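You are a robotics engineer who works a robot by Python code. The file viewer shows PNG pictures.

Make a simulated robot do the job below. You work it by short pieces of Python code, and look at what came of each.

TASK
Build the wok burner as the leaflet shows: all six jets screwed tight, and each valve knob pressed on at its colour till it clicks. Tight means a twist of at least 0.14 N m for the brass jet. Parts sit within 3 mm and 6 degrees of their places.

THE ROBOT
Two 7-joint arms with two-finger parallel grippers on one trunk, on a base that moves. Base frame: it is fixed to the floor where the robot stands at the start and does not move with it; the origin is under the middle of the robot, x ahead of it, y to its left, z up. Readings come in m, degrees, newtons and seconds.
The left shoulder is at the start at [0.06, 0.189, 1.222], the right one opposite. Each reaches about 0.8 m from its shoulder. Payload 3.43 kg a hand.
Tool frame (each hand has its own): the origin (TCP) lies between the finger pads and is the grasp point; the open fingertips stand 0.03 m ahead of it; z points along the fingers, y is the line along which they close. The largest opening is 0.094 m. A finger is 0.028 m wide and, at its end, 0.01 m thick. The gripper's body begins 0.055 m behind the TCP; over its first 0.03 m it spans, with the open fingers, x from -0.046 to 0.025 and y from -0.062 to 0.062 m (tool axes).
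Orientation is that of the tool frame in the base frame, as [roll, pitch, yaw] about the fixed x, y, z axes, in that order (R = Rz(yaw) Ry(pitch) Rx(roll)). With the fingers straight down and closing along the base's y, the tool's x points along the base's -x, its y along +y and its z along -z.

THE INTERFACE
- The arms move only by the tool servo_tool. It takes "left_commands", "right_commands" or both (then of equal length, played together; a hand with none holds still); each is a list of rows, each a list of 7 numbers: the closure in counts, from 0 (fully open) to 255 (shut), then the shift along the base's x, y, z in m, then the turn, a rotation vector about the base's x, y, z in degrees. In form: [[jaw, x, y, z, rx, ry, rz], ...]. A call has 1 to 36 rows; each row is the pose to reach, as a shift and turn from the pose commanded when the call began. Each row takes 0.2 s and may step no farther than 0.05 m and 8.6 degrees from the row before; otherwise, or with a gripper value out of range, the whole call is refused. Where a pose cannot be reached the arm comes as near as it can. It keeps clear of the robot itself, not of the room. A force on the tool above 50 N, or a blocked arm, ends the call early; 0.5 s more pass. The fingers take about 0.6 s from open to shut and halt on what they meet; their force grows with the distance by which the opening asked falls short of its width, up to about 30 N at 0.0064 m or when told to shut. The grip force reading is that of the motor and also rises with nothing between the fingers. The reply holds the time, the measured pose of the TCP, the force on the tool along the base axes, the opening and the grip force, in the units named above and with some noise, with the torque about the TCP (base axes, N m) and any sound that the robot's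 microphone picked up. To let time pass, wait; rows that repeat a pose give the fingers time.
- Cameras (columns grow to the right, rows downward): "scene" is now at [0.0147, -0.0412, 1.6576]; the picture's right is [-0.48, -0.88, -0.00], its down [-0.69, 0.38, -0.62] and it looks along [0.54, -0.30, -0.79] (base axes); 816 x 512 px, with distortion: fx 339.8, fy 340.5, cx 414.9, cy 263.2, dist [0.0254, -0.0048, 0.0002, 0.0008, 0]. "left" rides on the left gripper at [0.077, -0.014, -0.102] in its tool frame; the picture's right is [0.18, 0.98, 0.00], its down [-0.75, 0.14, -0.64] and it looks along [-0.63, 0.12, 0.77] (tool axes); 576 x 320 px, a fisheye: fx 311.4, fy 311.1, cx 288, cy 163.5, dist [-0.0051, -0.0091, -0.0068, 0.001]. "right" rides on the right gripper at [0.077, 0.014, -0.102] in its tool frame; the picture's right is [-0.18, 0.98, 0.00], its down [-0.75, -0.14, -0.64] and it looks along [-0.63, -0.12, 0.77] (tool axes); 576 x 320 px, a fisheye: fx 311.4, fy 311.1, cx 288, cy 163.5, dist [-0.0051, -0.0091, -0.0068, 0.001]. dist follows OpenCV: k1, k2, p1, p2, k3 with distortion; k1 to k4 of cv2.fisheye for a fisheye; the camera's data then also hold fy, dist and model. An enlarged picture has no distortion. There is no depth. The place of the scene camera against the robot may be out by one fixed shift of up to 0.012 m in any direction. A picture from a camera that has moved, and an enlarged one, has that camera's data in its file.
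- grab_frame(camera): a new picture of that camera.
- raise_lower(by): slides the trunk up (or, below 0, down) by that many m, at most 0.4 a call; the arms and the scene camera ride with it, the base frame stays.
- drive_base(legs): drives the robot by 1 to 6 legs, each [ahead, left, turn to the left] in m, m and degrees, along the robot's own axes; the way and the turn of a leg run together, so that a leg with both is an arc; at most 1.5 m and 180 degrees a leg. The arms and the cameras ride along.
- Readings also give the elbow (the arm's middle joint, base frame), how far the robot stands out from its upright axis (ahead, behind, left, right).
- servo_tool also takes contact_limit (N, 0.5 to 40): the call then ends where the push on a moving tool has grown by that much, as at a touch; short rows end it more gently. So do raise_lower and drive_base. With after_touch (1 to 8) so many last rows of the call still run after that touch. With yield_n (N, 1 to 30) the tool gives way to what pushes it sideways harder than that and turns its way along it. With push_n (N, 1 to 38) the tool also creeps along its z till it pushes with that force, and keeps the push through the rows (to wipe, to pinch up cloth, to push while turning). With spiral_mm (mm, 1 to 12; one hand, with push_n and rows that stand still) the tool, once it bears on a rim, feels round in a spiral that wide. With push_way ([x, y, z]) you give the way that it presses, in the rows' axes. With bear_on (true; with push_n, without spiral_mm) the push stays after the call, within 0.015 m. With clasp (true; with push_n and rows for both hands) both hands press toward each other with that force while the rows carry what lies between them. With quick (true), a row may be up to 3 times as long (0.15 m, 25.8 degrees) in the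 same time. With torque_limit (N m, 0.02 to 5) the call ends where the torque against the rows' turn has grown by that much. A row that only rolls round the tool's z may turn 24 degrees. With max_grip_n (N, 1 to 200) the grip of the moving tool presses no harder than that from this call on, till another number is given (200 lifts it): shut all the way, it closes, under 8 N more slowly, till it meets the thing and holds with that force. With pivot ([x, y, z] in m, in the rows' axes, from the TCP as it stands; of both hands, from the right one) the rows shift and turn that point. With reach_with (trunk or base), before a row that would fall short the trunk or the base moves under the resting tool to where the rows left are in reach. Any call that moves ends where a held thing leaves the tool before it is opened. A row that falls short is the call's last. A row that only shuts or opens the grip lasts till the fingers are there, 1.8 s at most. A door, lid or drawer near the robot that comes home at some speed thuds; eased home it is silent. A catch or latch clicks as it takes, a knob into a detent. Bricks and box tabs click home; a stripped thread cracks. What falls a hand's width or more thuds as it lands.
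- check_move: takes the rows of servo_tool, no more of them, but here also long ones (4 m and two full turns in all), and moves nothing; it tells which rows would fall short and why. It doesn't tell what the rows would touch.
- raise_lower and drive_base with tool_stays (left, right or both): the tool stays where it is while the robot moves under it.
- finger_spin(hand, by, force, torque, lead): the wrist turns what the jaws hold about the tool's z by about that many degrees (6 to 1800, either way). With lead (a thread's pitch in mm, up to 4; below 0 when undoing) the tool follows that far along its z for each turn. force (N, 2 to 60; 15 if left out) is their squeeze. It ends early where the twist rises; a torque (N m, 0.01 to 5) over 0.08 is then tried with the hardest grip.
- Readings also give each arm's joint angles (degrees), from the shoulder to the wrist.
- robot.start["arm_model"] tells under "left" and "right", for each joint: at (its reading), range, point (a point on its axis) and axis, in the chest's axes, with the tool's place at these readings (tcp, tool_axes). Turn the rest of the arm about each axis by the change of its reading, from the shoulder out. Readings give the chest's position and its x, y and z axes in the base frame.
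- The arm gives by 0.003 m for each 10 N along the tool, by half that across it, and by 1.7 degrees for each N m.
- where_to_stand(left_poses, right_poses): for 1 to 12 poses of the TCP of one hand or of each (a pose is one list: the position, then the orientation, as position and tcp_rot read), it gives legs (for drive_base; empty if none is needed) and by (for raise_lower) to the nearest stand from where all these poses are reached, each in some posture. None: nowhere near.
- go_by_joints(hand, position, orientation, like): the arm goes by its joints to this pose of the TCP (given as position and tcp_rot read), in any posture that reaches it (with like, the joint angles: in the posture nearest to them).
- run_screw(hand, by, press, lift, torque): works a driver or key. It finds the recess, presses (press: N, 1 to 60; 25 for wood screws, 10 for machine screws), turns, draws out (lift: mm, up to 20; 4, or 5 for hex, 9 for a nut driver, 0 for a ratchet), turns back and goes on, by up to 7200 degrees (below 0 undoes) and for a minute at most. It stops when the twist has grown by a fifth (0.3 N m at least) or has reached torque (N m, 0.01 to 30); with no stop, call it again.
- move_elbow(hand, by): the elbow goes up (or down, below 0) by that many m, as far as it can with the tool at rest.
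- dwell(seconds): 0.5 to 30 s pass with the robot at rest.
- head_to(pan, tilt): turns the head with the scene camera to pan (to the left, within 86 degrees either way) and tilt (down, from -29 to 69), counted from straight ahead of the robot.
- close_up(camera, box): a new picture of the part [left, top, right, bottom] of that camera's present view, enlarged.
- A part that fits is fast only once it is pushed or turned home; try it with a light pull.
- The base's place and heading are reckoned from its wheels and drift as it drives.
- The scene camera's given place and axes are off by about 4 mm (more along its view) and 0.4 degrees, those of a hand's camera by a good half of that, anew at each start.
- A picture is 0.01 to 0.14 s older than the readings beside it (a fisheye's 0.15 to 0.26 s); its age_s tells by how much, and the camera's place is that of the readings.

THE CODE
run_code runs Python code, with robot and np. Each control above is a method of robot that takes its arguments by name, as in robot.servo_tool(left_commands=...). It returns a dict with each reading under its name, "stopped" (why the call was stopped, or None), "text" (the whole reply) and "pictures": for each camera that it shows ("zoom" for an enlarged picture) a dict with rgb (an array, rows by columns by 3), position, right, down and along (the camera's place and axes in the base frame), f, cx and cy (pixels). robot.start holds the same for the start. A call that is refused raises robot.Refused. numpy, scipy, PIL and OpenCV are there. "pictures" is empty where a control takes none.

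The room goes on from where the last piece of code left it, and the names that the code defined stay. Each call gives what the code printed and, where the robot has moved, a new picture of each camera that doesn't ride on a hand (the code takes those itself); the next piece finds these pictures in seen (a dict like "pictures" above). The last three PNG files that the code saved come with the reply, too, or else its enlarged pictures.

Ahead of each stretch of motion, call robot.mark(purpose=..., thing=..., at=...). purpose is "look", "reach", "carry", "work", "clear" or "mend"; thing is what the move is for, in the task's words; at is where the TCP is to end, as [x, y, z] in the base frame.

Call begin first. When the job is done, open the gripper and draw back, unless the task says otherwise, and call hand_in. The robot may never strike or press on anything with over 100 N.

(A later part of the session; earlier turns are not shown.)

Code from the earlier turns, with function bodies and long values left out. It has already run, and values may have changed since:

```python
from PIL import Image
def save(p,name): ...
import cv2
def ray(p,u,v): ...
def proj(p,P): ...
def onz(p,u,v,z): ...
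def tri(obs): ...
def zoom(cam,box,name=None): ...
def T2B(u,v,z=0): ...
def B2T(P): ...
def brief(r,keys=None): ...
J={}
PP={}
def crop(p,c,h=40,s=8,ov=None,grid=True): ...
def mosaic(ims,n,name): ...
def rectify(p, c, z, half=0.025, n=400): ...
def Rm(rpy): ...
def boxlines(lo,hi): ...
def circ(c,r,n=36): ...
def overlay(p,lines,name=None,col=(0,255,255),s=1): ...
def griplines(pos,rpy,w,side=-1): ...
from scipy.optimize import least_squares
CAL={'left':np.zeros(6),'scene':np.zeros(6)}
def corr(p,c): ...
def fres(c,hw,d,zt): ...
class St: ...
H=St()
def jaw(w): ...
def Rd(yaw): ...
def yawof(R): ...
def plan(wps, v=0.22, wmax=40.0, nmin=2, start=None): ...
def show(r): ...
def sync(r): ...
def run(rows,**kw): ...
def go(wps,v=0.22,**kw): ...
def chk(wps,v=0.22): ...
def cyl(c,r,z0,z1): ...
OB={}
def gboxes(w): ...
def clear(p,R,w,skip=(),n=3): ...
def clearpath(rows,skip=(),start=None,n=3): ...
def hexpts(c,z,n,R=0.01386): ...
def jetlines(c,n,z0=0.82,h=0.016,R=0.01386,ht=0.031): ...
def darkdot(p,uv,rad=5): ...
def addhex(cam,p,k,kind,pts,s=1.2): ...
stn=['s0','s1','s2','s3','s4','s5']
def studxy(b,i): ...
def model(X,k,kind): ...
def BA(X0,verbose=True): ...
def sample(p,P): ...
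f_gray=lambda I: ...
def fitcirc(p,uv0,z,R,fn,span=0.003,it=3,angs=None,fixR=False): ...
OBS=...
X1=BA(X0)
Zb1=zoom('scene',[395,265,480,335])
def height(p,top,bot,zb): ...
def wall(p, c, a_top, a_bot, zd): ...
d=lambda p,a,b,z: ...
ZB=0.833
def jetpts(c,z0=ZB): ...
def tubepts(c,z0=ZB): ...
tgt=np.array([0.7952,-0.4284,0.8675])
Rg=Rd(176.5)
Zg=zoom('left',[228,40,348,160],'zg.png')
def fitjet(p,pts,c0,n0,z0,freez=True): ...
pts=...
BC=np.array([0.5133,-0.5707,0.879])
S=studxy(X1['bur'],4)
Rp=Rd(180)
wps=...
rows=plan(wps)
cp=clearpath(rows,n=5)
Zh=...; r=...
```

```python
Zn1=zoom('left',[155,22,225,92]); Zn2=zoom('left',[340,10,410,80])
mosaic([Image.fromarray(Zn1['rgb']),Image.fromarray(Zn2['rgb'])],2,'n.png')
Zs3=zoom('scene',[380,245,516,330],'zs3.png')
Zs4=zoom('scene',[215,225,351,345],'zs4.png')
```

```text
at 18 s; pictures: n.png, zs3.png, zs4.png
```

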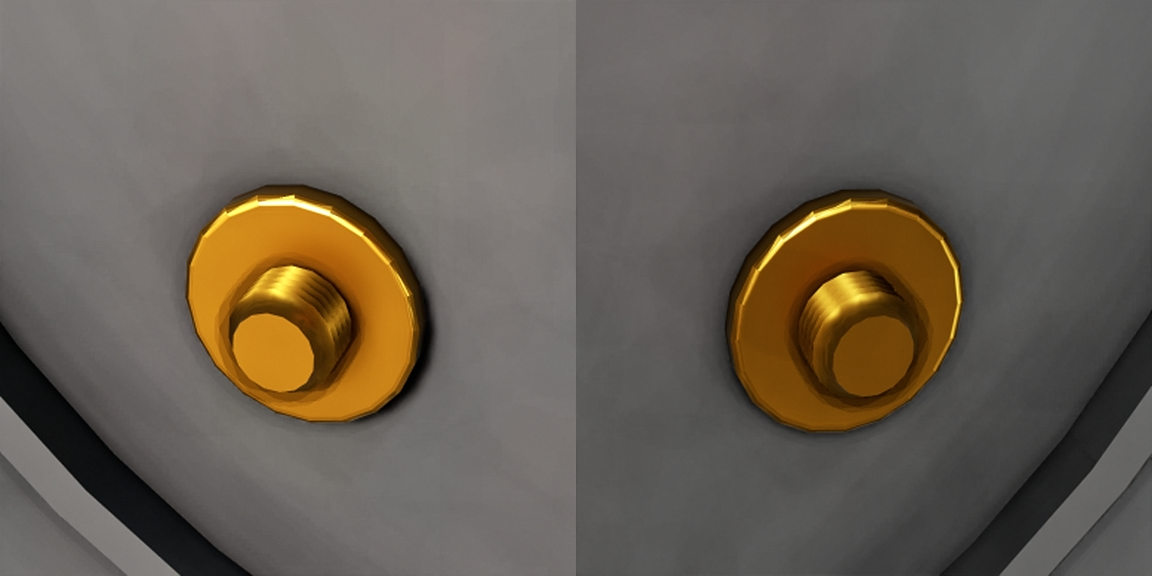

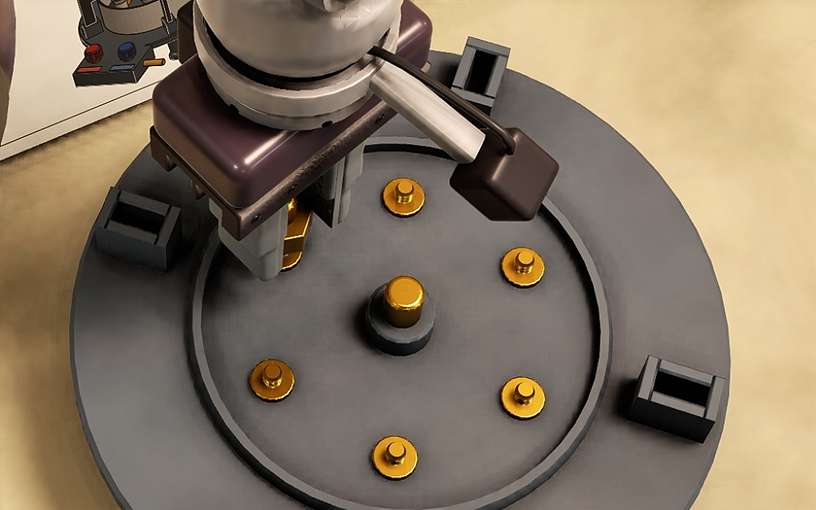

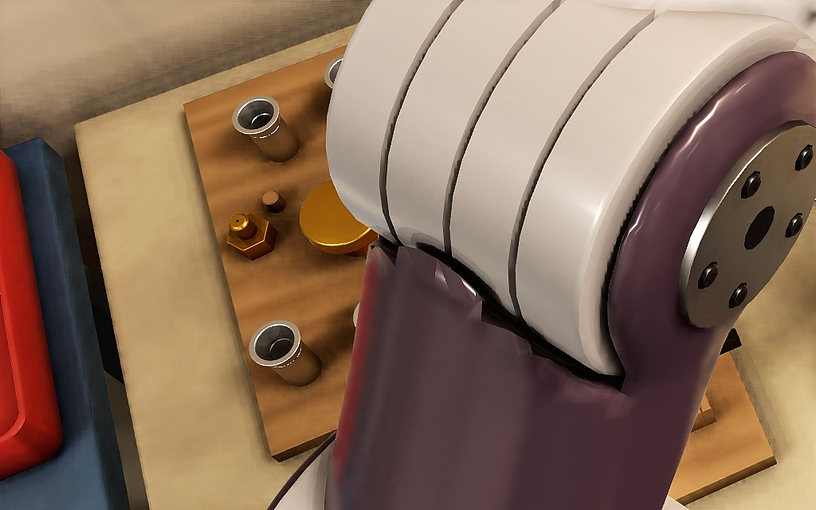

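```python
OBS+=[('left',Zn1,'s3','stud',(273,352.5),1.5),('left',Zn2,'s5','stud',(297,356),1.5)]
for k,uv in zip(stn,[(942,801),(1258,656),(1258,335),(964,163),(663,295),(642,611)]):
    OBS.append(('scene',Zb1,k,'stud',(uv[0]/2-0.25,uv[1]/2-0.25),0.7))
for k,uv in zip(['s0','s1','s2','s3','s5'],[(396,450),(525.5,390),(526,259),(404,187),(272,373)]):
    OBS.append(('scene',Zs3,k,'stud',uv,0.8))
for k,uv in [('t6',(255,116)),('t4',(275,343))]:
    pc=corr(Zs4,CAL['scene']); c,R,e,n=fitcirc(pc,uv,0.874,0.0144,f_gray); OBS.append(('scene',Zs4,k,'tube',tuple(proj(pc,c)[0]),0.8))
OBS.append(('scene',Zs4,'F','tip',darkdot(Zs4,(238,220),3),0.7))
X1=BA(X1); CAL['left']=X1['cl'].copy(); CAL['scene']=X1['cs'].copy()
S=studxy(X1['bur'],4); print('stud',S)
for p,uv,i in [(Zn1,(273,352.5),3),(Zn2,(297,356),5)]: print(onz(corr(p,CAL['left']),*uv,S[2])-studxy(X1['bur'],i))
Zh2=zoom('left',[228,40,348,160])
pts=[('top',(302,323)),('top',(400,396)),('top',(375,498)),('bot',(187,297)),('bot',(301,257)),('bot',(396,328)),('tip',darkdot(Zh2,(278,513),14))]
print(pts[-1])
c,n,e=fitjet(Zh2,pts,S,30,0.902); print('jet',c,n,e,'in tool',(c-np.array(r['left_position']))@Rm(r['left_tcp_rot']))
overlay(corr(Zh,CAL['left']),jetlines(c,n,c[2],0.0135,0.0134,0.0275)+[circ(S-[0,0,0.0085],0.0088),circ(S-[0,0,0.0085],0.004)],'o.png',s=2)
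```

```text
cl [ 1.2261 -2.0139 -0.4312 -2.2634  4.2974  3.6067] +- [0.2496 0.6531 0.8456 1.399  1.1593 1.3333]
cs [ 0.7959  0.3661 -0.3503  1.4977 -3.263  -3.6556] +- [2.6416 2.4881 1.536  2.8809 2.9986 1.2837]
shape [ 13.3624 832.8525  13.4866  27.3693] +- [0.0638 1.116  0.2382 0.2527]
pad [13.6567  0.4611 29.4835] +- [0.2443 0.254  0.9142]
bur [ 0.5133 -0.5715  0.8909  0.058   2.3341] +- [0.2887 0.2882 1.1112 0.1457 1.748 ]
A [ 0.7955 -0.4285  0.4653] +- [0.3044 0.2164 4.8436]
B [ 0.8322 -0.4406  0.6928] +- [0.3789 0.2417 9.2713]
C [ 0.9102 -0.4677  0.5411] +- [  1.8928   1.0848 100.    ]
D [ 0.8524 -0.3908 -0.    ] +- [  0.5077   0.3184 100.    ]
E [ 0.9735 -0.3891  0.1745] +- [  0.8911   0.4554 100.    ]
F [ 0.9176 -0.2287  0.925 ] +- [  0.643    0.5054 100.    ]
t1 [ 0.7645 -0.3903] +- [0.2798 0.2324]
t2 [ 0.7954 -0.3177] +- [0.3937 0.3633]
t3 [ 0.7966 -0.2616] +- [0.4743 0.476 ]
t4 [ 0.8204 -0.2076] +- [0.5486 0.4858]
t5 [ 0.9608 -0.333 ] +- [0.8376 0.4542]
t6 [ 0.9687 -0.274 ] +- [0.7802 0.5715]
tubez [0.8735] +- [1.0604]
bfr [ 0.7014 -0.4541] +- [0.545  0.4949]
bfl [ 0.7843 -0.1689] +- [0.645  0.7943]
rms 0.6949256700437902 [('bfr', 'bc', array([3.6, 1.8]))]
stud [ 0.5696 -0.5578  0.8909]
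[-0.     -0.0002  0.    ]
[-0.0001 -0.0002  0.    ]
('tip', (np.float64(278.2028120717078), np.float64(513.3753730080532)))
jet [ 0.5681 -0.5574  0.9038] 30.358182799400563 2.0911640617238163 in tool [-0.0003  0.0003  0.0329]
at 18 s; pictures: o.png
```

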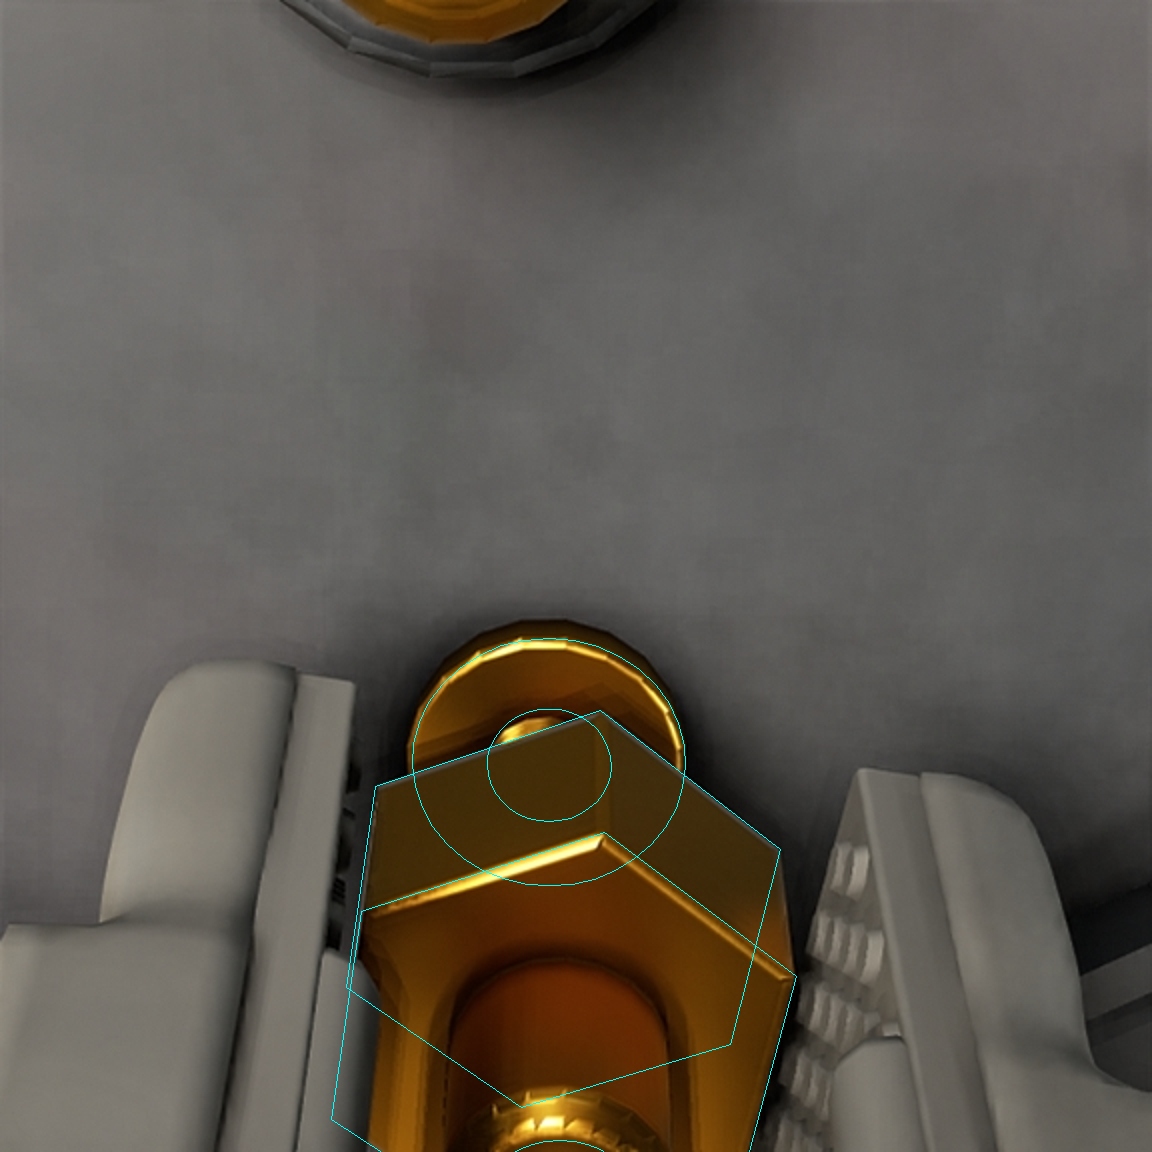

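```python
def lower(dxy,z_fast,z_end,step=0.0012,lim=4.0,jw=None,**kw):
    z0=H.last['left_position'][2]; jw=H.j if jw is None else jw
    n=max(1,int(np.ceil((z0-z_fast)/0.0045)))
    rows=[[jw,dxy[0]*min(1,(i+1)/max(1,n-1)),dxy[1]*min(1,(i+1)/max(1,n-1)),(z_fast-z0)*(i+1)/n,0,0,0] for i in range(n)]
    m=int(np.ceil((z_fast-z_end)/step))
    rows+=[[jw,dxy[0],dxy[1],z_fast-z0+(z_end-z_fast)*(i+1)/m,0,0,0] for i in range(m)]
    return run(rows,contact_limit=lim,**kw)
robot.mark(purpose='carry',thing='first jet onto its stud',at=[0.5686,-0.5581,0.92])
r=lower((0.0008,-0.0004),0.9285,0.9155)
Zi=zoom('left',[228,40,348,160],'zi.png')
```

```text
t 20.1 stopped: stopped in row 6 (left hand): the force on the tool changed by as much as was asked; the commanded pose now lies on the row's line, as far along as the tool got | pos [0.5692, -0.5584, 0.9251] rot [-179.9, 0.0, 179.8] F [0.5, 0.3, -0.3] T [-0.02, 0.05, 0.03] w 0.0257 gf 30.0
   > left joints allow a turn about the tool's z of: [240.0, -100.0]
   > stopped in row 6 (left hand): the force on the tool changed by as much as was asked; the commanded pose now lies on the row's line, as far along as the tool got
at 20 s; pictures: scene, zi.png
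```

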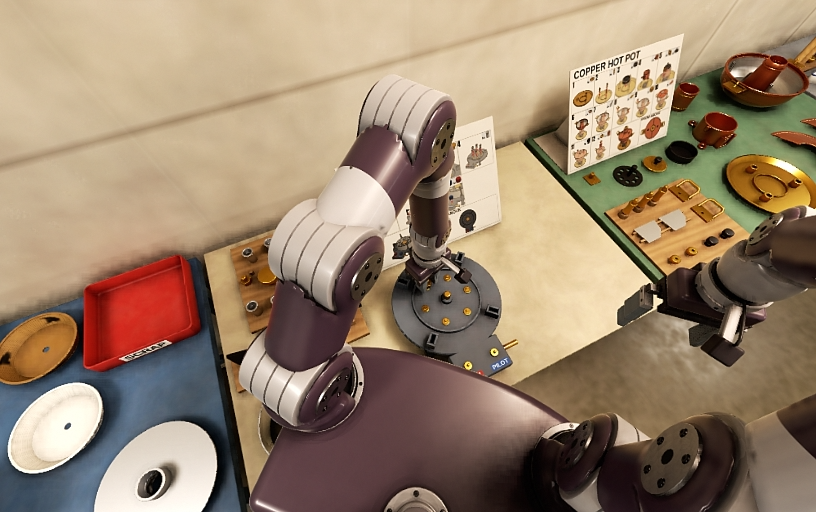

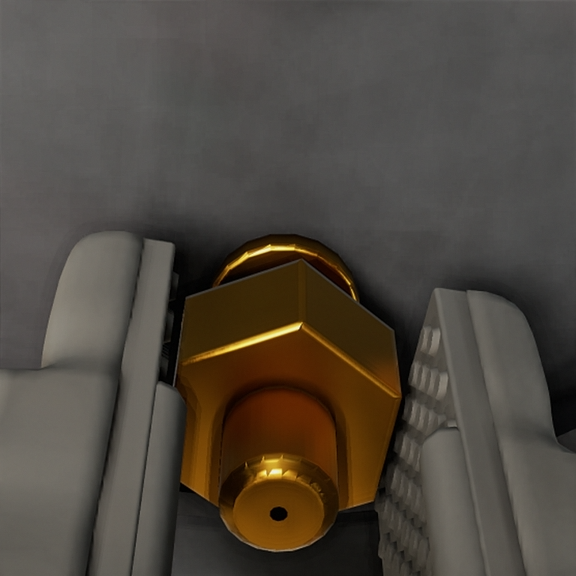

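```python
robot.mark(purpose='work',thing='press the first jet onto its thread',at=[0.569,-0.558,0.922])
r=run([[255,0,0,0,0,0,0]]*5,push_n=8)
print(r['text'])
Zi=zoom('left',[228,40,348,160],'zi.png'); print(darkdot(Zi,(278,513),14))
```

```text
t 21.4 stopped: None | pos [0.5692, -0.5587, 0.925] rot [-179.9, 0.0, 179.8] F [0.5, 1.5, 7.5] T [0.07, 0.0, -0.02] w 0.0257 gf 29.6
   > left joints allow a turn about the tool's z of: [240.0, -100.0]
time_s: 21.4
left_position: [0.5692, -0.5587, 0.925]
left_tcp_rot: [-179.9, 0.0, 179.8]
left_ft_force: [0.5, 1.5, 7.5]
left_mean force: [0.3, 1.55, 7.09]
left_wrist_torque: [0.07, 0.0, -0.02]
left_grip_width: 0.0257
left_gripper_force: 29.6
left_joint angles: [-13.8, 39.4, 20.1, 113.2, 0.1, 7.2, 73.6]
left_elbow: [0.5505, -0.4904, 1.3977]
right_position: [0.1923, -0.6909, 1.1542]
right_tcp_rot: [-179.9, -0.1, 120.0]
right_ft_force: [-0.6, 0.4, 0.1]
right_mean force: [-0.13, 0.06, 0.01]
right_wrist_torque: [-0.01, 0.02, -0.01]
right_grip_width: 0.094
right_gripper_force: 0.2
right_joint angles: [21.0, -4.9, 14.5, 126.6, 0.0, 43.8, -21.0]
right_elbow: [0.1572, -0.4814, 1.5307]
left joints allow a turn about the tool's z of: [240.0, -100.0]
trunk travel left (down, up): [-0.795, 0.195]
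robot x, y, heading: [0.287, -0.2899, -60.1]
stands out: [0.429, 0.256, 0.268, 0.344]
chest position: [0.2855, -0.2895, 1.2229]
chest axes: [[0.4988, -0.8667, -0.0004], [0.8667, 0.4988, 0.0003], [0.0, -0.0005, 1.0]]
head pan, tilt: [18.0, 60.0]
(np.float64(278.1968346152665), np.float64(513.7811921209675))
at 21 s; pictures: scene, zi.png
```

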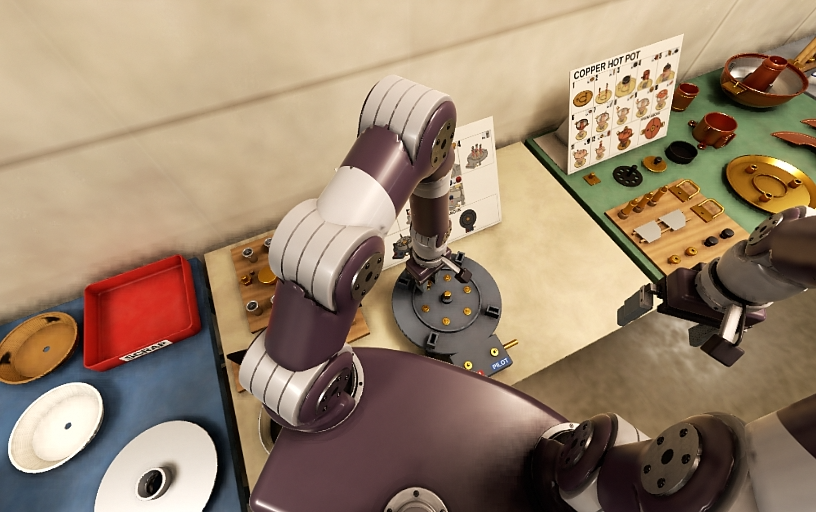

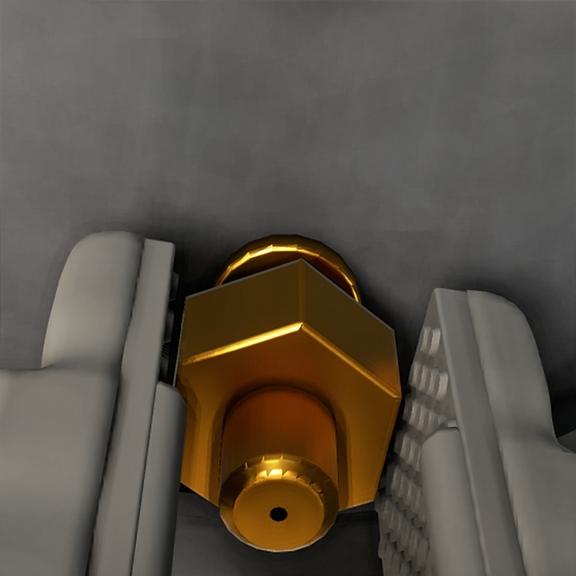

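```python
robot.mark(purpose='work',thing='screw the first jet on',at=[0.569,-0.558,0.922])
ang=np.cumsum([8,16,20,20,20,20,20,20,20,20,18,8])
r=run([[255,0,0,0,0,0,-a] for a in ang],push_n=6,torque_limit=0.15)
Zi=zoom('left',[228,40,348,160],'zi.png'); print(darkdot(Zi,(278,513),14))
```

```text
t 24.2 stopped: None | pos [0.5704, -0.5592, 0.9218] rot [-179.8, 0.3, -30.2] F [0.5, 0.2, -0.3] T [0.0, 0.04, 0.06] w 0.0258 gf 29.5
   > left joints allow a turn about the tool's z of: [30.0, -310.0]
(np.float64(277.3269894077035), np.float64(518.1108064438873))
at 24 s; pictures: scene, zi.png
```

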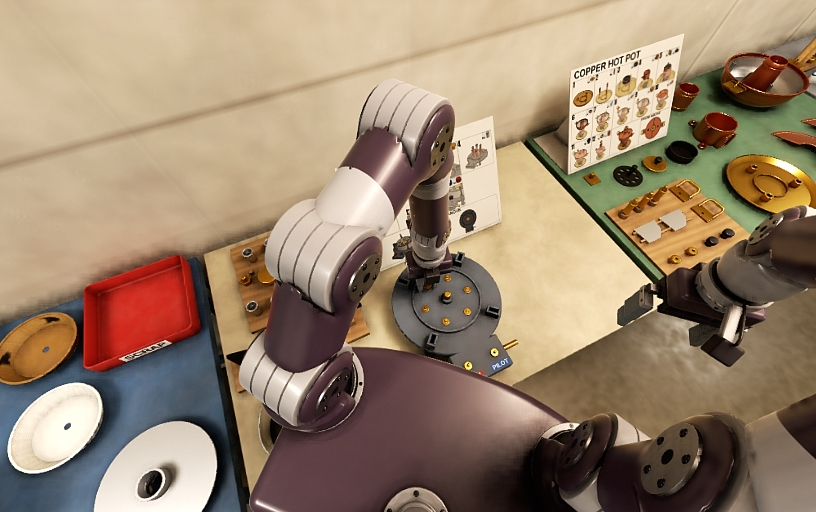

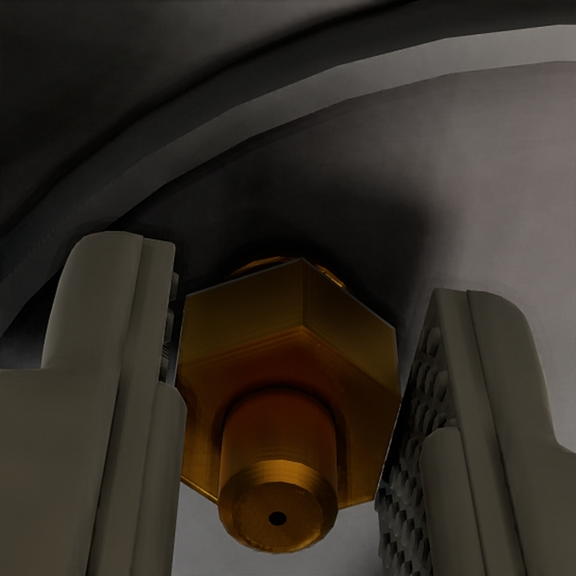

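```python
Ld=robot.grab_frame(camera='left')['pictures']['left']; save(Ld,'ld.png')
print(r['text'])
Ldc=corr(Ld,CAL['left'])
uvs=proj(Ldc,[studxy(X1['bur'],i) for i in range(6)]); print(uvs)
ZZ={}
ims=[]
for i in (3,5,2,0):
    u,v=uvs[i]; 
    if 30<u<546 and 30<v<290:
        ZZ[i]=zoom('left',[int(u-30),int(v-30),int(u+30),int(v+30)]); ims.append(overlay(corr(ZZ[i],CAL['left']),[circ(studxy(X1['bur'],i),0.0028)]))
print(list(ZZ)); mosaic(ims,4,'n.png')
```

```text
time_s: 24.2
left_position: [0.5704, -0.5592, 0.9218]
left_tcp_rot: [-179.8, 0.3, -30.2]
left_ft_force: [0.5, 0.2, -0.3]
left_wrist_torque: [0.0, 0.04, 0.06]
left_grip_width: 0.0258
left_gripper_force: 29.5
left_joint angles: [-13.7, 38.0, 23.9, 110.4, 0.6, 7.9, -137.0]
left_elbow: [0.5504, -0.492, 1.3919]
right_position: [0.1923, -0.6928, 1.1547]
right_tcp_rot: [-179.8, -0.2, 120.0]
right_ft_force: [-0.6, 0.8, -0.2]
right_wrist_torque: [-0.01, 0.02, 0.01]
right_grip_width: 0.094
right_gripper_force: 0.0
right_joint angles: [21.0, -4.9, 14.5, 126.6, 0.0, 43.9, -21.0]
right_elbow: [0.1572, -0.4814, 1.5307]
left joints allow a turn about the tool's z of: [30.0, -310.0]
trunk travel left (down, up): [-0.795, 0.195]
robot x, y, heading: [0.2871, -0.2899, -60.1]
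stands out: [0.462, 0.256, 0.268, 0.344]
chest position: [0.2863, -0.2909, 1.2226]
chest axes: [[0.4989, -0.8667, -0.0018], [0.8667, 0.4989, 0.0001], [0.0008, -0.0016, 1.0]]
head pan, tilt: [18.0, 60.0]
[[291.7273 237.8764]
 [371.4541 233.1895]
 [425.3048 181.0391]
 [395.0226 113.1729]
 [281.8255 116.9815]
 [239.9906 190.4818]]
[3, 5, 2, 0]
at 24 s; pictures: ld.png
```

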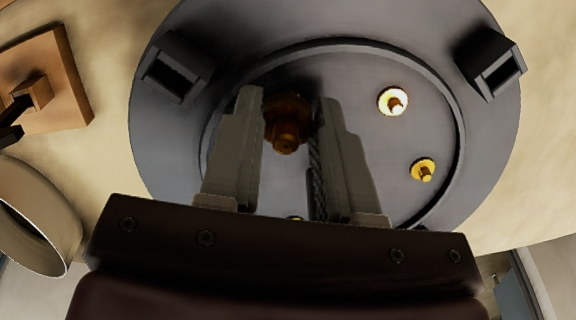

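View /workdir/runs/start0/n.png

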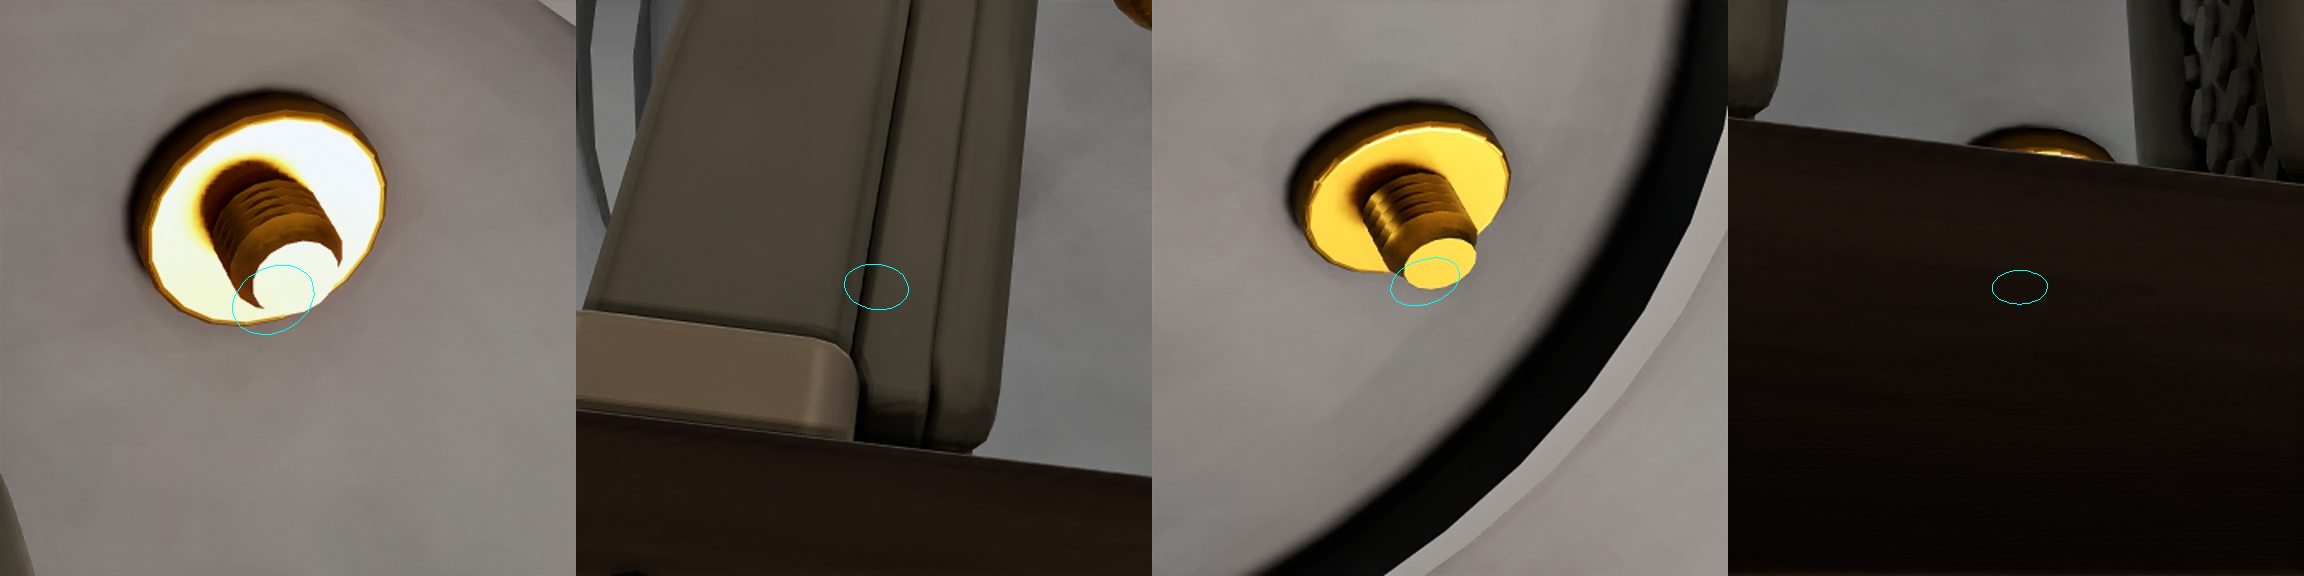

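```python
Zs5=zoom('scene',[380,245,516,330],'zs5.png')
def track(p0,uv,p1,h=12,s=12,guess=None):
    a=p0['rgb'].astype(np.float32).mean(2); b=p1['rgb'].astype(np.float32).mean(2)
    g=uv if guess is None else guess
    T=cv2.getRectSubPix(a,(2*h+1,2*h+1),(float(uv[0]),float(uv[1]))); W=cv2.getRectSubPix(b,(2*(h+s)+1,2*(h+s)+1),(float(g[0]),float(g[1])))
    M=cv2.matchTemplate(W,T,cv2.TM_CCOEFF_NORMED); iy,ix=np.unravel_index(M.argmax(),M.shape)
    sub=lambda l,c,r_:0.5*(l-r_)/(l-2*c+r_)
    dx=sub(*M[iy,ix-1:ix+2]) if 0<ix<2*s else 0; dy=sub(*M[iy-1:iy+2,ix]) if 0<iy<2*s else 0
    return (g[0]+ix-s+dx,g[1]+iy-s+dy),float(M.max())
SREF=list(zip(['s0','s1','s2','s3','s5'],[(396,450),(525.5,390),(526,259),(404,187),(272,373)]))
for k,uv in SREF:
    q,m=track(Zs3,uv,Zs5); print(k,q,m,onz(corr(Zs5,CAL['scene']),*q,0.891)-onz(corr(Zs3,CAL['scene']),*uv,0.891))
q,m=track(Zs3,(110,60),Zs5); print('leaflet',q,m,onz(corr(Zs5,CAL['scene']),*q,0.87)-onz(corr(Zs3,CAL['scene']),110,60,0.87))
OBS+=[('left',ZZ[3],'s3','stud',(296,277),1.8),('left',ZZ[2],'s2','stud',(288,263.5),1.5)]
X2=BA(X1)
```

```text
s0 (np.float64(396.59191620349884), np.float64(450.76197811961174)) 0.9362754225730896 [ 0.0001 -0.0001  0.    ]
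s1 (np.float64(526.1884925663471), np.float64(390.7958686351776)) 0.9663543701171875 [ 0.0001 -0.0001  0.    ]
s2 (np.float64(526.530169904232), np.float64(259.51137471199036)) 0.8702264428138733 [ 0.0002 -0.0001  0.    ]
s3 (np.float64(404.6384675204754), np.float64(187.42816576361656)) 0.8208120465278625 [ 0.0001 -0.0001  0.    ]
s5 (np.float64(272.4364141523838), np.float64(373.883983515203)) 0.7936202883720398 [ 0. -0.  0.]
leaflet (np.float64(110.50832515954971), np.float64(60.068721041083336)) 0.861864447593689 [ 0.0001 -0.0002  0.    ]
cl [ 0.7018 -2.2086  0.123  -3.6298  5.0336  3.3839] +- [0.2155 0.6573 0.8228 1.3396 1.1716 1.3004]
cs [-0.7781  0.5985 -0.3635  2.1577 -1.3711 -4.2795] +- [2.4678 2.5028 1.532  2.8957 2.8508 1.2443]
shape [ 13.3399 832.7604  13.4538  27.2948] +- [0.0637 1.132  0.238  0.2531]
pad [13.5898  0.3227 29.3386] +- [0.2422 0.2381 0.9256]
bur [ 0.5138 -0.5723  0.8898  0.0581  2.3342] +- [0.1947 0.1923 1.0167 0.1283 1.6887]
A [ 0.7955 -0.4289  0.466 ] +- [0.3228 0.177  4.8381]
B [ 0.8322 -0.4409  0.6928] +- [0.4045 0.212  9.2749]
C [ 0.9106 -0.4681  0.5411] +- [  1.8997   1.0796 100.    ]
D [ 0.8525 -0.3912 -0.    ] +- [  0.5278   0.2985 100.    ]
E [ 0.9738 -0.3895  0.1745] +- [  0.9143   0.4459 100.    ]
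F [ 0.9176 -0.2291  0.925 ] +- [  0.6623   0.5    100.    ]
t1 [ 0.7646 -0.3908] +- [0.2871 0.1999]
t2 [ 0.7954 -0.3182] +- [0.4012 0.3497]
t3 [ 0.7967 -0.2621] +- [0.4749 0.4681]
t4 [ 0.8204 -0.208 ] +- [0.5467 0.4839]
t5 [ 0.9612 -0.3333] +- [0.8632 0.4517]
t6 [ 0.9687 -0.2744] +- [0.8088 0.5792]
tubez [0.8732] +- [1.0741]
bfr [ 0.7016 -0.4545] +- [0.5472 0.4757]
bfl [ 0.7843 -0.1696] +- [0.6386 0.7834]
rms 0.7427200616481888 [('bfr', 'bc', array([3.8, 1.7]))]
at 24 s; pictures: zs5.png
```

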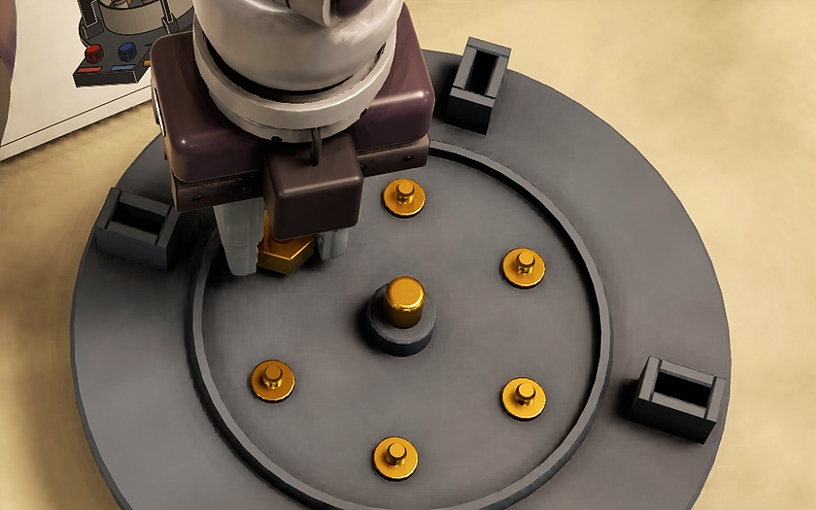

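```python
X1=X2; CAL['left']=X1['cl'].copy(); CAL['scene']=X1['cs'].copy()
robot.mark(purpose='work',thing='screw the first jet tight',at=[0.5704,-0.559,0.919])
r=robot.finger_spin(hand='left',by=720,torque=0.2,lead=1.25)
show(r); sync(r); print({k:v for k,v in r.items() if k not in('text','pictures') and not k.startswith('right')})
Zi=zoom('left',[228,40,348,160],'zi.png')
```

```text
t 68.7 stopped: None | pos [0.5689, -0.5575, 0.9198] rot [-179.7, -0.3, -30.5] F [0.5, -0.2, 0.8] T [0.02, 0.0, 0.01] w 0.0412 gf 0.0
   > fingers rolled: 720.0
   > strokes: 5
{'stopped': None, 'time_s': 68.7, 'left_position': [0.5689, -0.5575, 0.9198], 'left_tcp_rot': [-179.7, -0.3, -30.5], 'left_ft_force': [0.5, -0.2, 0.8], 'left_mean force': [-0.13, -0.16, -0.05], 'left_wrist_torque': [0.02, 0.0, 0.01], 'left_grip_width': 0.0412, 'left_gripper_force': 0.0, 'left_joint angles': [-14.0, 33.0, 33.3, 104.6, -2.6, 9.0, -133.8], 'left_elbow': [0.5453, -0.4813, 1.388], 'trunk travel left (down, up)': [-0.795, 0.195], 'robot x, y, heading': [0.287, -0.2899, -60.1], 'stands out': [0.46, 0.256, 0.268, 0.344], 'chest position': [0.2853, -0.2885, 1.2226], 'chest axes': [[0.4988, -0.8667, -0.0011], [0.8667, 0.4988, 0.0004], [0.0002, -0.0012, 1.0]], 'head pan, tilt': [18.0, 60.0], 'fingers rolled': 720.0, 'strokes': 5}
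at 69 s; pictures: scene, zi.png
```

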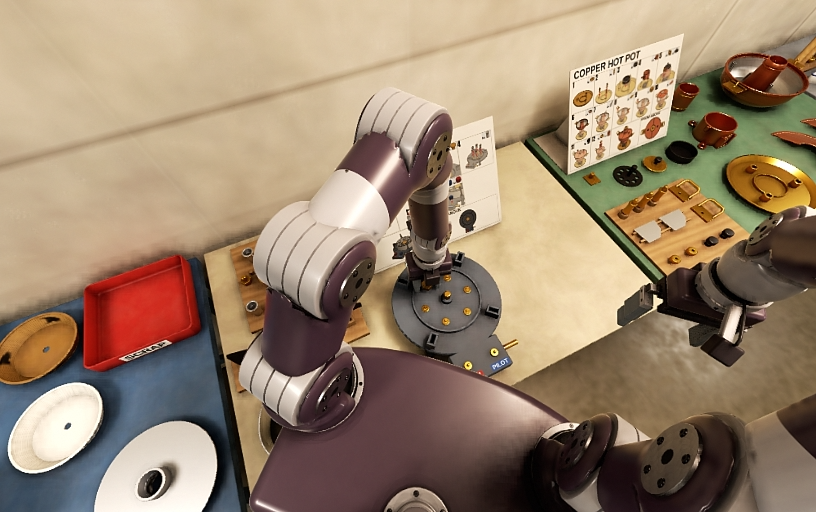

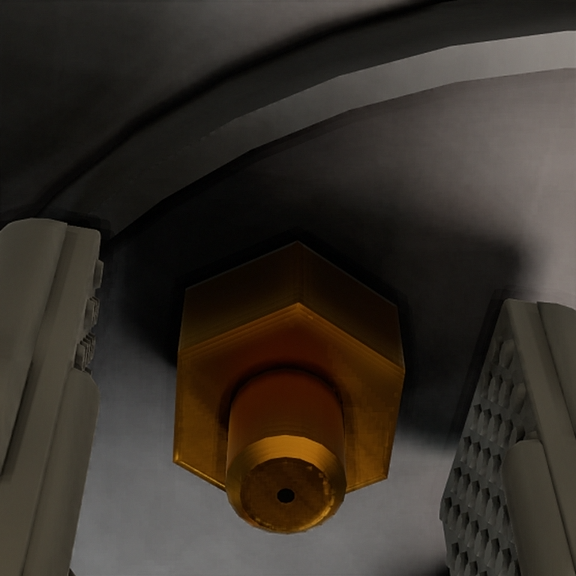

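```python
S=studxy(X1['bur'],4)
pts=[('top',(179,353)),('top',(299,304)),('top',(405,368)),('top',(388,477)),('top',(174,460)),('bot',(186,288)),('bot',(298,240)),('bot',(398,303)),('tip',darkdot(Zi,(286,495),14))]
print(fitjet(Zi,pts,S,0,0.884))
def tipz(p,uv,S):
    o,rr=ray(corr(p,CAL['left']),*uv); t=((S-o)[:2]@rr[:2])/(rr[:2]@rr[:2]); X=o+rr*t; return X[2],np.linalg.norm((X-S)[:2])
print(S,tipz(Zi,pts[-1][1],S), 'bottom',tipz(Zi,pts[-1][1],S)[0]-X1['shape'][3])
# washer height from the stud pictures
for p,top,wc in [(Zn1,(273,352.5),(303,309)),(Zn2,(297,356),(270,315)),(ZZ[3],(296,277),(264,219)),(ZZ[2],(288,263.5),(255,198))]:
    pc=corr(p,CAL['left']); T=onz(pc,*top,S[2]); print(tipz(p,wc,T))
Zs6=zoom('scene',[400,255,468,298],'zs6.png')
```

```text
(array([ 0.5687, -0.5592,  0.8857]), np.float64(4.977037830138262), np.float64(1.7637408972115054))
[ 0.5703 -0.5585  0.8898] (np.float64(0.9148646097340598), np.float64(0.0010979658631282761)) bottom 0.8875697680770723
(np.float64(0.8808431696112613), np.float64(4.477702220289596e-05))
(np.float64(0.8807989890731434), np.float64(0.0001442668212705722))
(np.float64(0.8815394536818121), np.float64(3.8817958970417525e-05))
(np.float64(0.8815493573761064), np.float64(0.00015822902964133945))
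at 69 s; pictures: zs6.png
```

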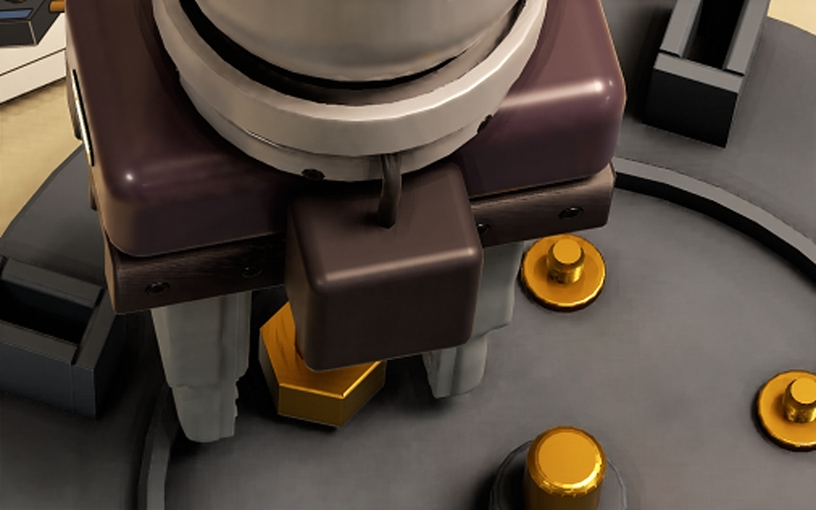

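```python
Zold=dict(Zi); 
for k in ('position','right','down','along'): Zold[k]=Ld[k]
print('before',tipz(Zold,(277.33,518.11),S),'after',tipz(Zi,pts[-1][1],S))
def burner_shift(ref=None):
    Z=zoom('scene',[380,245,516,330]); out=[]
    for k,uv in SREF+[('sock',(680,385)),('sock2',(483,72)),('post',(404,295))]:
        q,m=track(Zs3,uv,Z,h=14,s=20); d=onz(corr(Z,CAL['scene']),*q,0.891)-onz(corr(Zs3,CAL['scene']),*uv,0.891)
        print(k,round(m,2),(d[:2]*1000).round(2),end=' | ')
    print(); return Z
Z=burner_shift()
```

```text
before (np.float64(0.9169286895074287), np.float64(0.0011381299166449527)) after (np.float64(0.9148646097340598), np.float64(0.0010979658631282761))
s0 0.98 [-0.    0.01] | s1 0.99 [-0.01  0.01] | s2 0.98 [0.   0.02] | s3 0.64 [-0.01  0.04] | s5 0.91 [-0.02  0.01] | sock 1.0 [-0.04 -0.1 ] | sock2 1.0 [-0.17  0.33] | post 0.99 [-0.    0.03] |
at 69 s; pictures: 160_zoom.png
```

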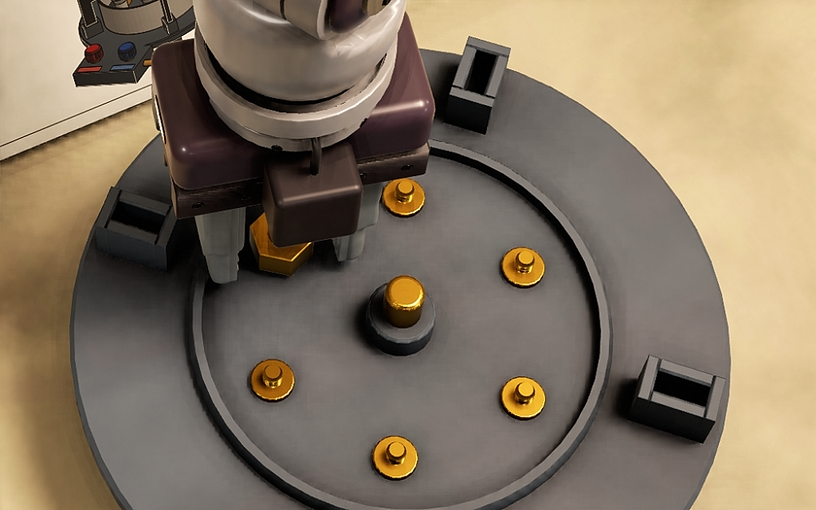

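```python
C=X1['bur'][:2]
def zatr(p,uv,Rr):
    pc=corr(p,CAL['left']); zs=np.linspace(0.87,0.9,301); rr=np.array([np.linalg.norm(onz(pc,*uv,z)[:2]-C) for z in zs]); return zs[np.abs(rr-Rr).argmin()]
Zb1c=corr(Zb1,CAL['scene'])
c,R,e,n=fitcirc(Zb1c,(478,250),0.885,0.0807,lambda I:-I.mean(-1),span=0.002,angs=range(-120,30,5)); print(c,R,e,n)
for uv in [(0,322),(120,455),(250,575)]: print('bot',zatr(Zn1,uv,0.0807))
for uv in [(0,385),(85,490),(180,575)]: print('top',zatr(Zn1,uv,0.0807))
for uv in [(575,312),(1068-576,438),(940-576,575)]: print('bot',zatr(Zn2,uv,0.0807))
for uv in [(575,388),(1098-576,460),(1000-576,575)]: print('top',zatr(Zn2,uv,0.0807))
```

```text
[ 0.511  -0.5694  0.885 ] 0.08268199784784669 0.00017929226052573743 27
bot 0.8793
bot 0.879
bot 0.8796
top 0.8853
top 0.8866
top 0.8865000000000001
bot 0.8806
bot 0.8812
bot 0.8804
top 0.8873
top 0.8872
top 0.8874
at 69 s; pictures: none, as the robot has not moved
```

```python
robot.mark(purpose='work',thing='screw the first jet tight',at=[0.5695,-0.5585,0.9188])
r=robot.finger_spin(hand='left',by=1800,torque=0.2,lead=0.3)
show(r); sync(r)
Zi=zoom('left',[228,40,348,160],'zi.png')
```

```text
t 109.5 stopped: the twist at the wrist rose to the torque asked for | pos [0.5692, -0.5577, 0.9202] rot [-179.9, -0.3, 141.1] F [0.3, -0.1, 0.5] T [0.02, 0.01, 0.0] w 0.0409 gf 0.1
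   > fingers rolled: 429.0
   > strokes: 5
   > stopped: the twist at the wrist rose to the torque asked for
at 109 s; pictures: scene, zi.png
```

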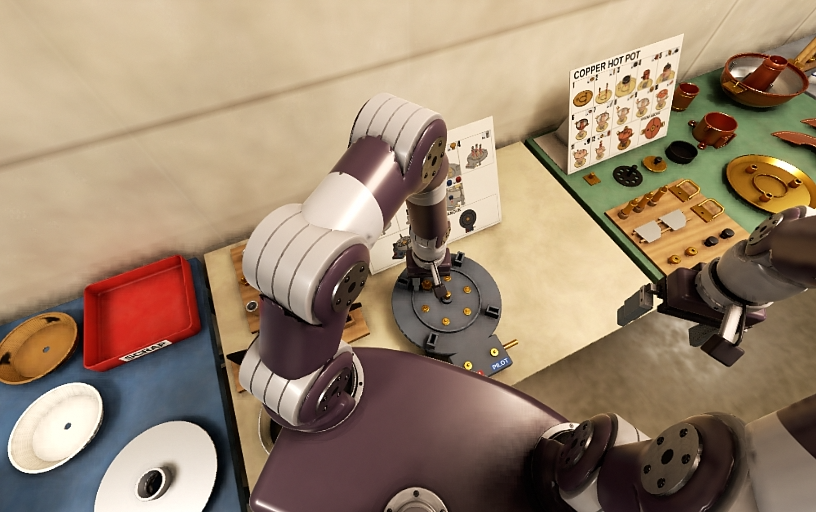

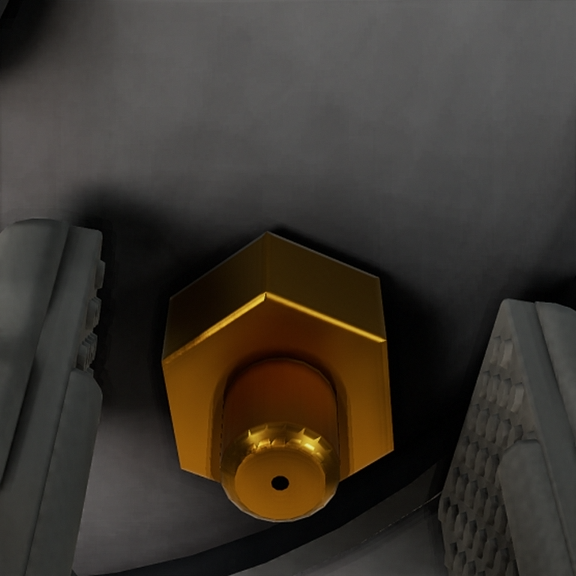

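```python
Zj=Zi
pts=[('top',(163,361)),('top',(265,294)),('top',(386,341)),('top',(394,450)),('top',(181,469)),('bot',(169,299)),('bot',(268,231)),('bot',(380,277)),('tip',darkdot(Zj,(280,483),14))]
print(fitjet(Zj,pts,S,51,0.884)); print(tipz(Zj,pts[-1][1],S))
Le=robot.grab_frame(camera='left')['pictures']['left']; save(Le,'le.png')
Rr=robot.grab_frame(camera='right')['pictures']['right']; print(proj(Rr,S)); save(Rr,'rr.png')
Zs7=zoom('scene',[400,262,468,305],'zs7.png')
print(r['text'])
```

```text
(array([ 0.5691, -0.5575,  0.8833]), np.float64(67.61159917645297), np.float64(1.3102617339785259))
(np.float64(0.9084704028691659), np.float64(0.0002690885875078873))
[[547.1896  49.6014]]
time_s: 109.5
left_position: [0.5692, -0.5577, 0.9202]
left_tcp_rot: [-179.9, -0.3, 141.1]
left_ft_force: [0.3, -0.1, 0.5]
left_mean force: [-0.09, -0.02, -0.01]
left_wrist_torque: [0.02, 0.01, 0.0]
left_grip_width: 0.0409
left_gripper_force: 0.1
left_joint angles: [-13.5, 29.1, 40.2, 99.6, 1.7, 11.4, 33.0]
left_elbow: [0.5482, -0.4744, 1.3852]
right_position: [0.192, -0.6916, 1.1545]
right_tcp_rot: [-179.9, -0.1, 120.0]
right_ft_force: [0.3, 0.6, 0.4]
right_mean force: [-0.07, -0.23, -0.01]
right_wrist_torque: [0.04, 0.0, 0.02]
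right_grip_width: 0.094
right_gripper_force: 0.0
right_joint angles: [21.0, -4.9, 14.5, 126.6, 0.0, 43.8, -21.0]
right_elbow: [0.1572, -0.4814, 1.5307]
trunk travel left (down, up): [-0.794, 0.196]
robot x, y, heading: [0.287, -0.2899, -60.1]
stands out: [0.425, 0.256, 0.267, 0.344]
chest position: [0.2853, -0.2885, 1.2226]
chest axes: [[0.4988, -0.8667, -0.0011], [0.8667, 0.4988, 0.0004], [0.0002, -0.0012, 1.0]]
head pan, tilt: [18.0, 60.0]
fingers rolled: 429.0
strokes: 5
stopped: the twist at the wrist rose to the torque asked for
at 109 s; pictures: le.png, rr.png, zs7.png
```

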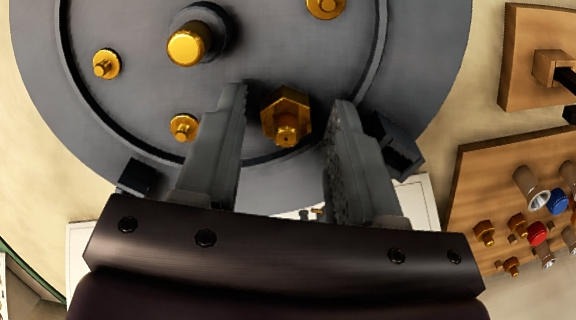

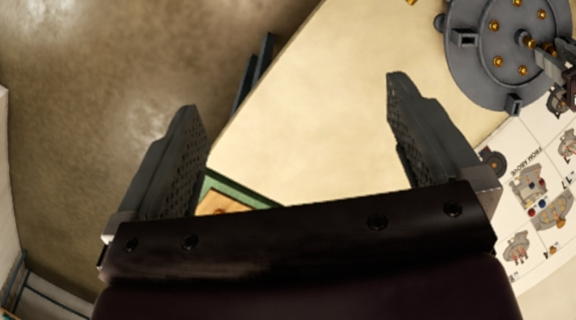

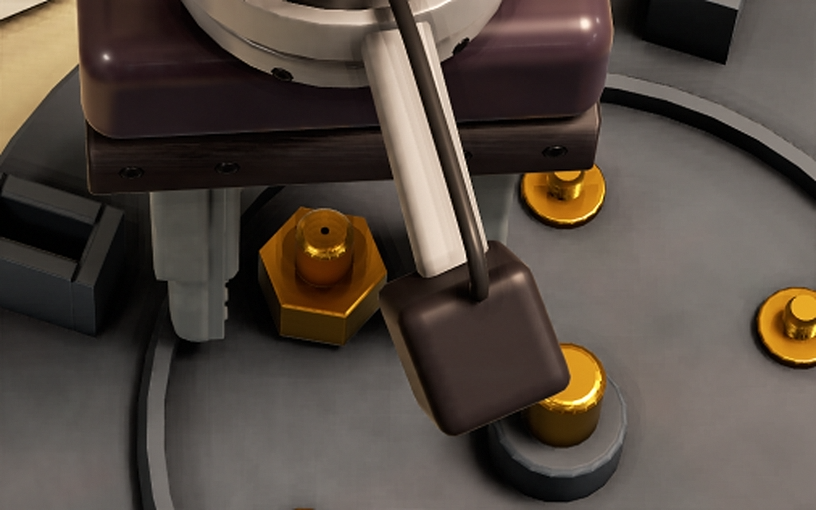

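```python
Y1=zoom('left',[75,35,135,95]); Y2=zoom('left',[155,98,215,158]); Y3=zoom('left',[160,0,240,80]); Y4=zoom('right',[490,0,576,86])
mosaic([Image.fromarray(y['rgb']) for y in (Y1,Y2,Y3)],3,'n.png')
save(Y4,'y4.png')
crop(Zs7,(325,275),80,6).save('c.png')
```

```text
at 109 s; pictures: n.png, y4.png, c.png
```

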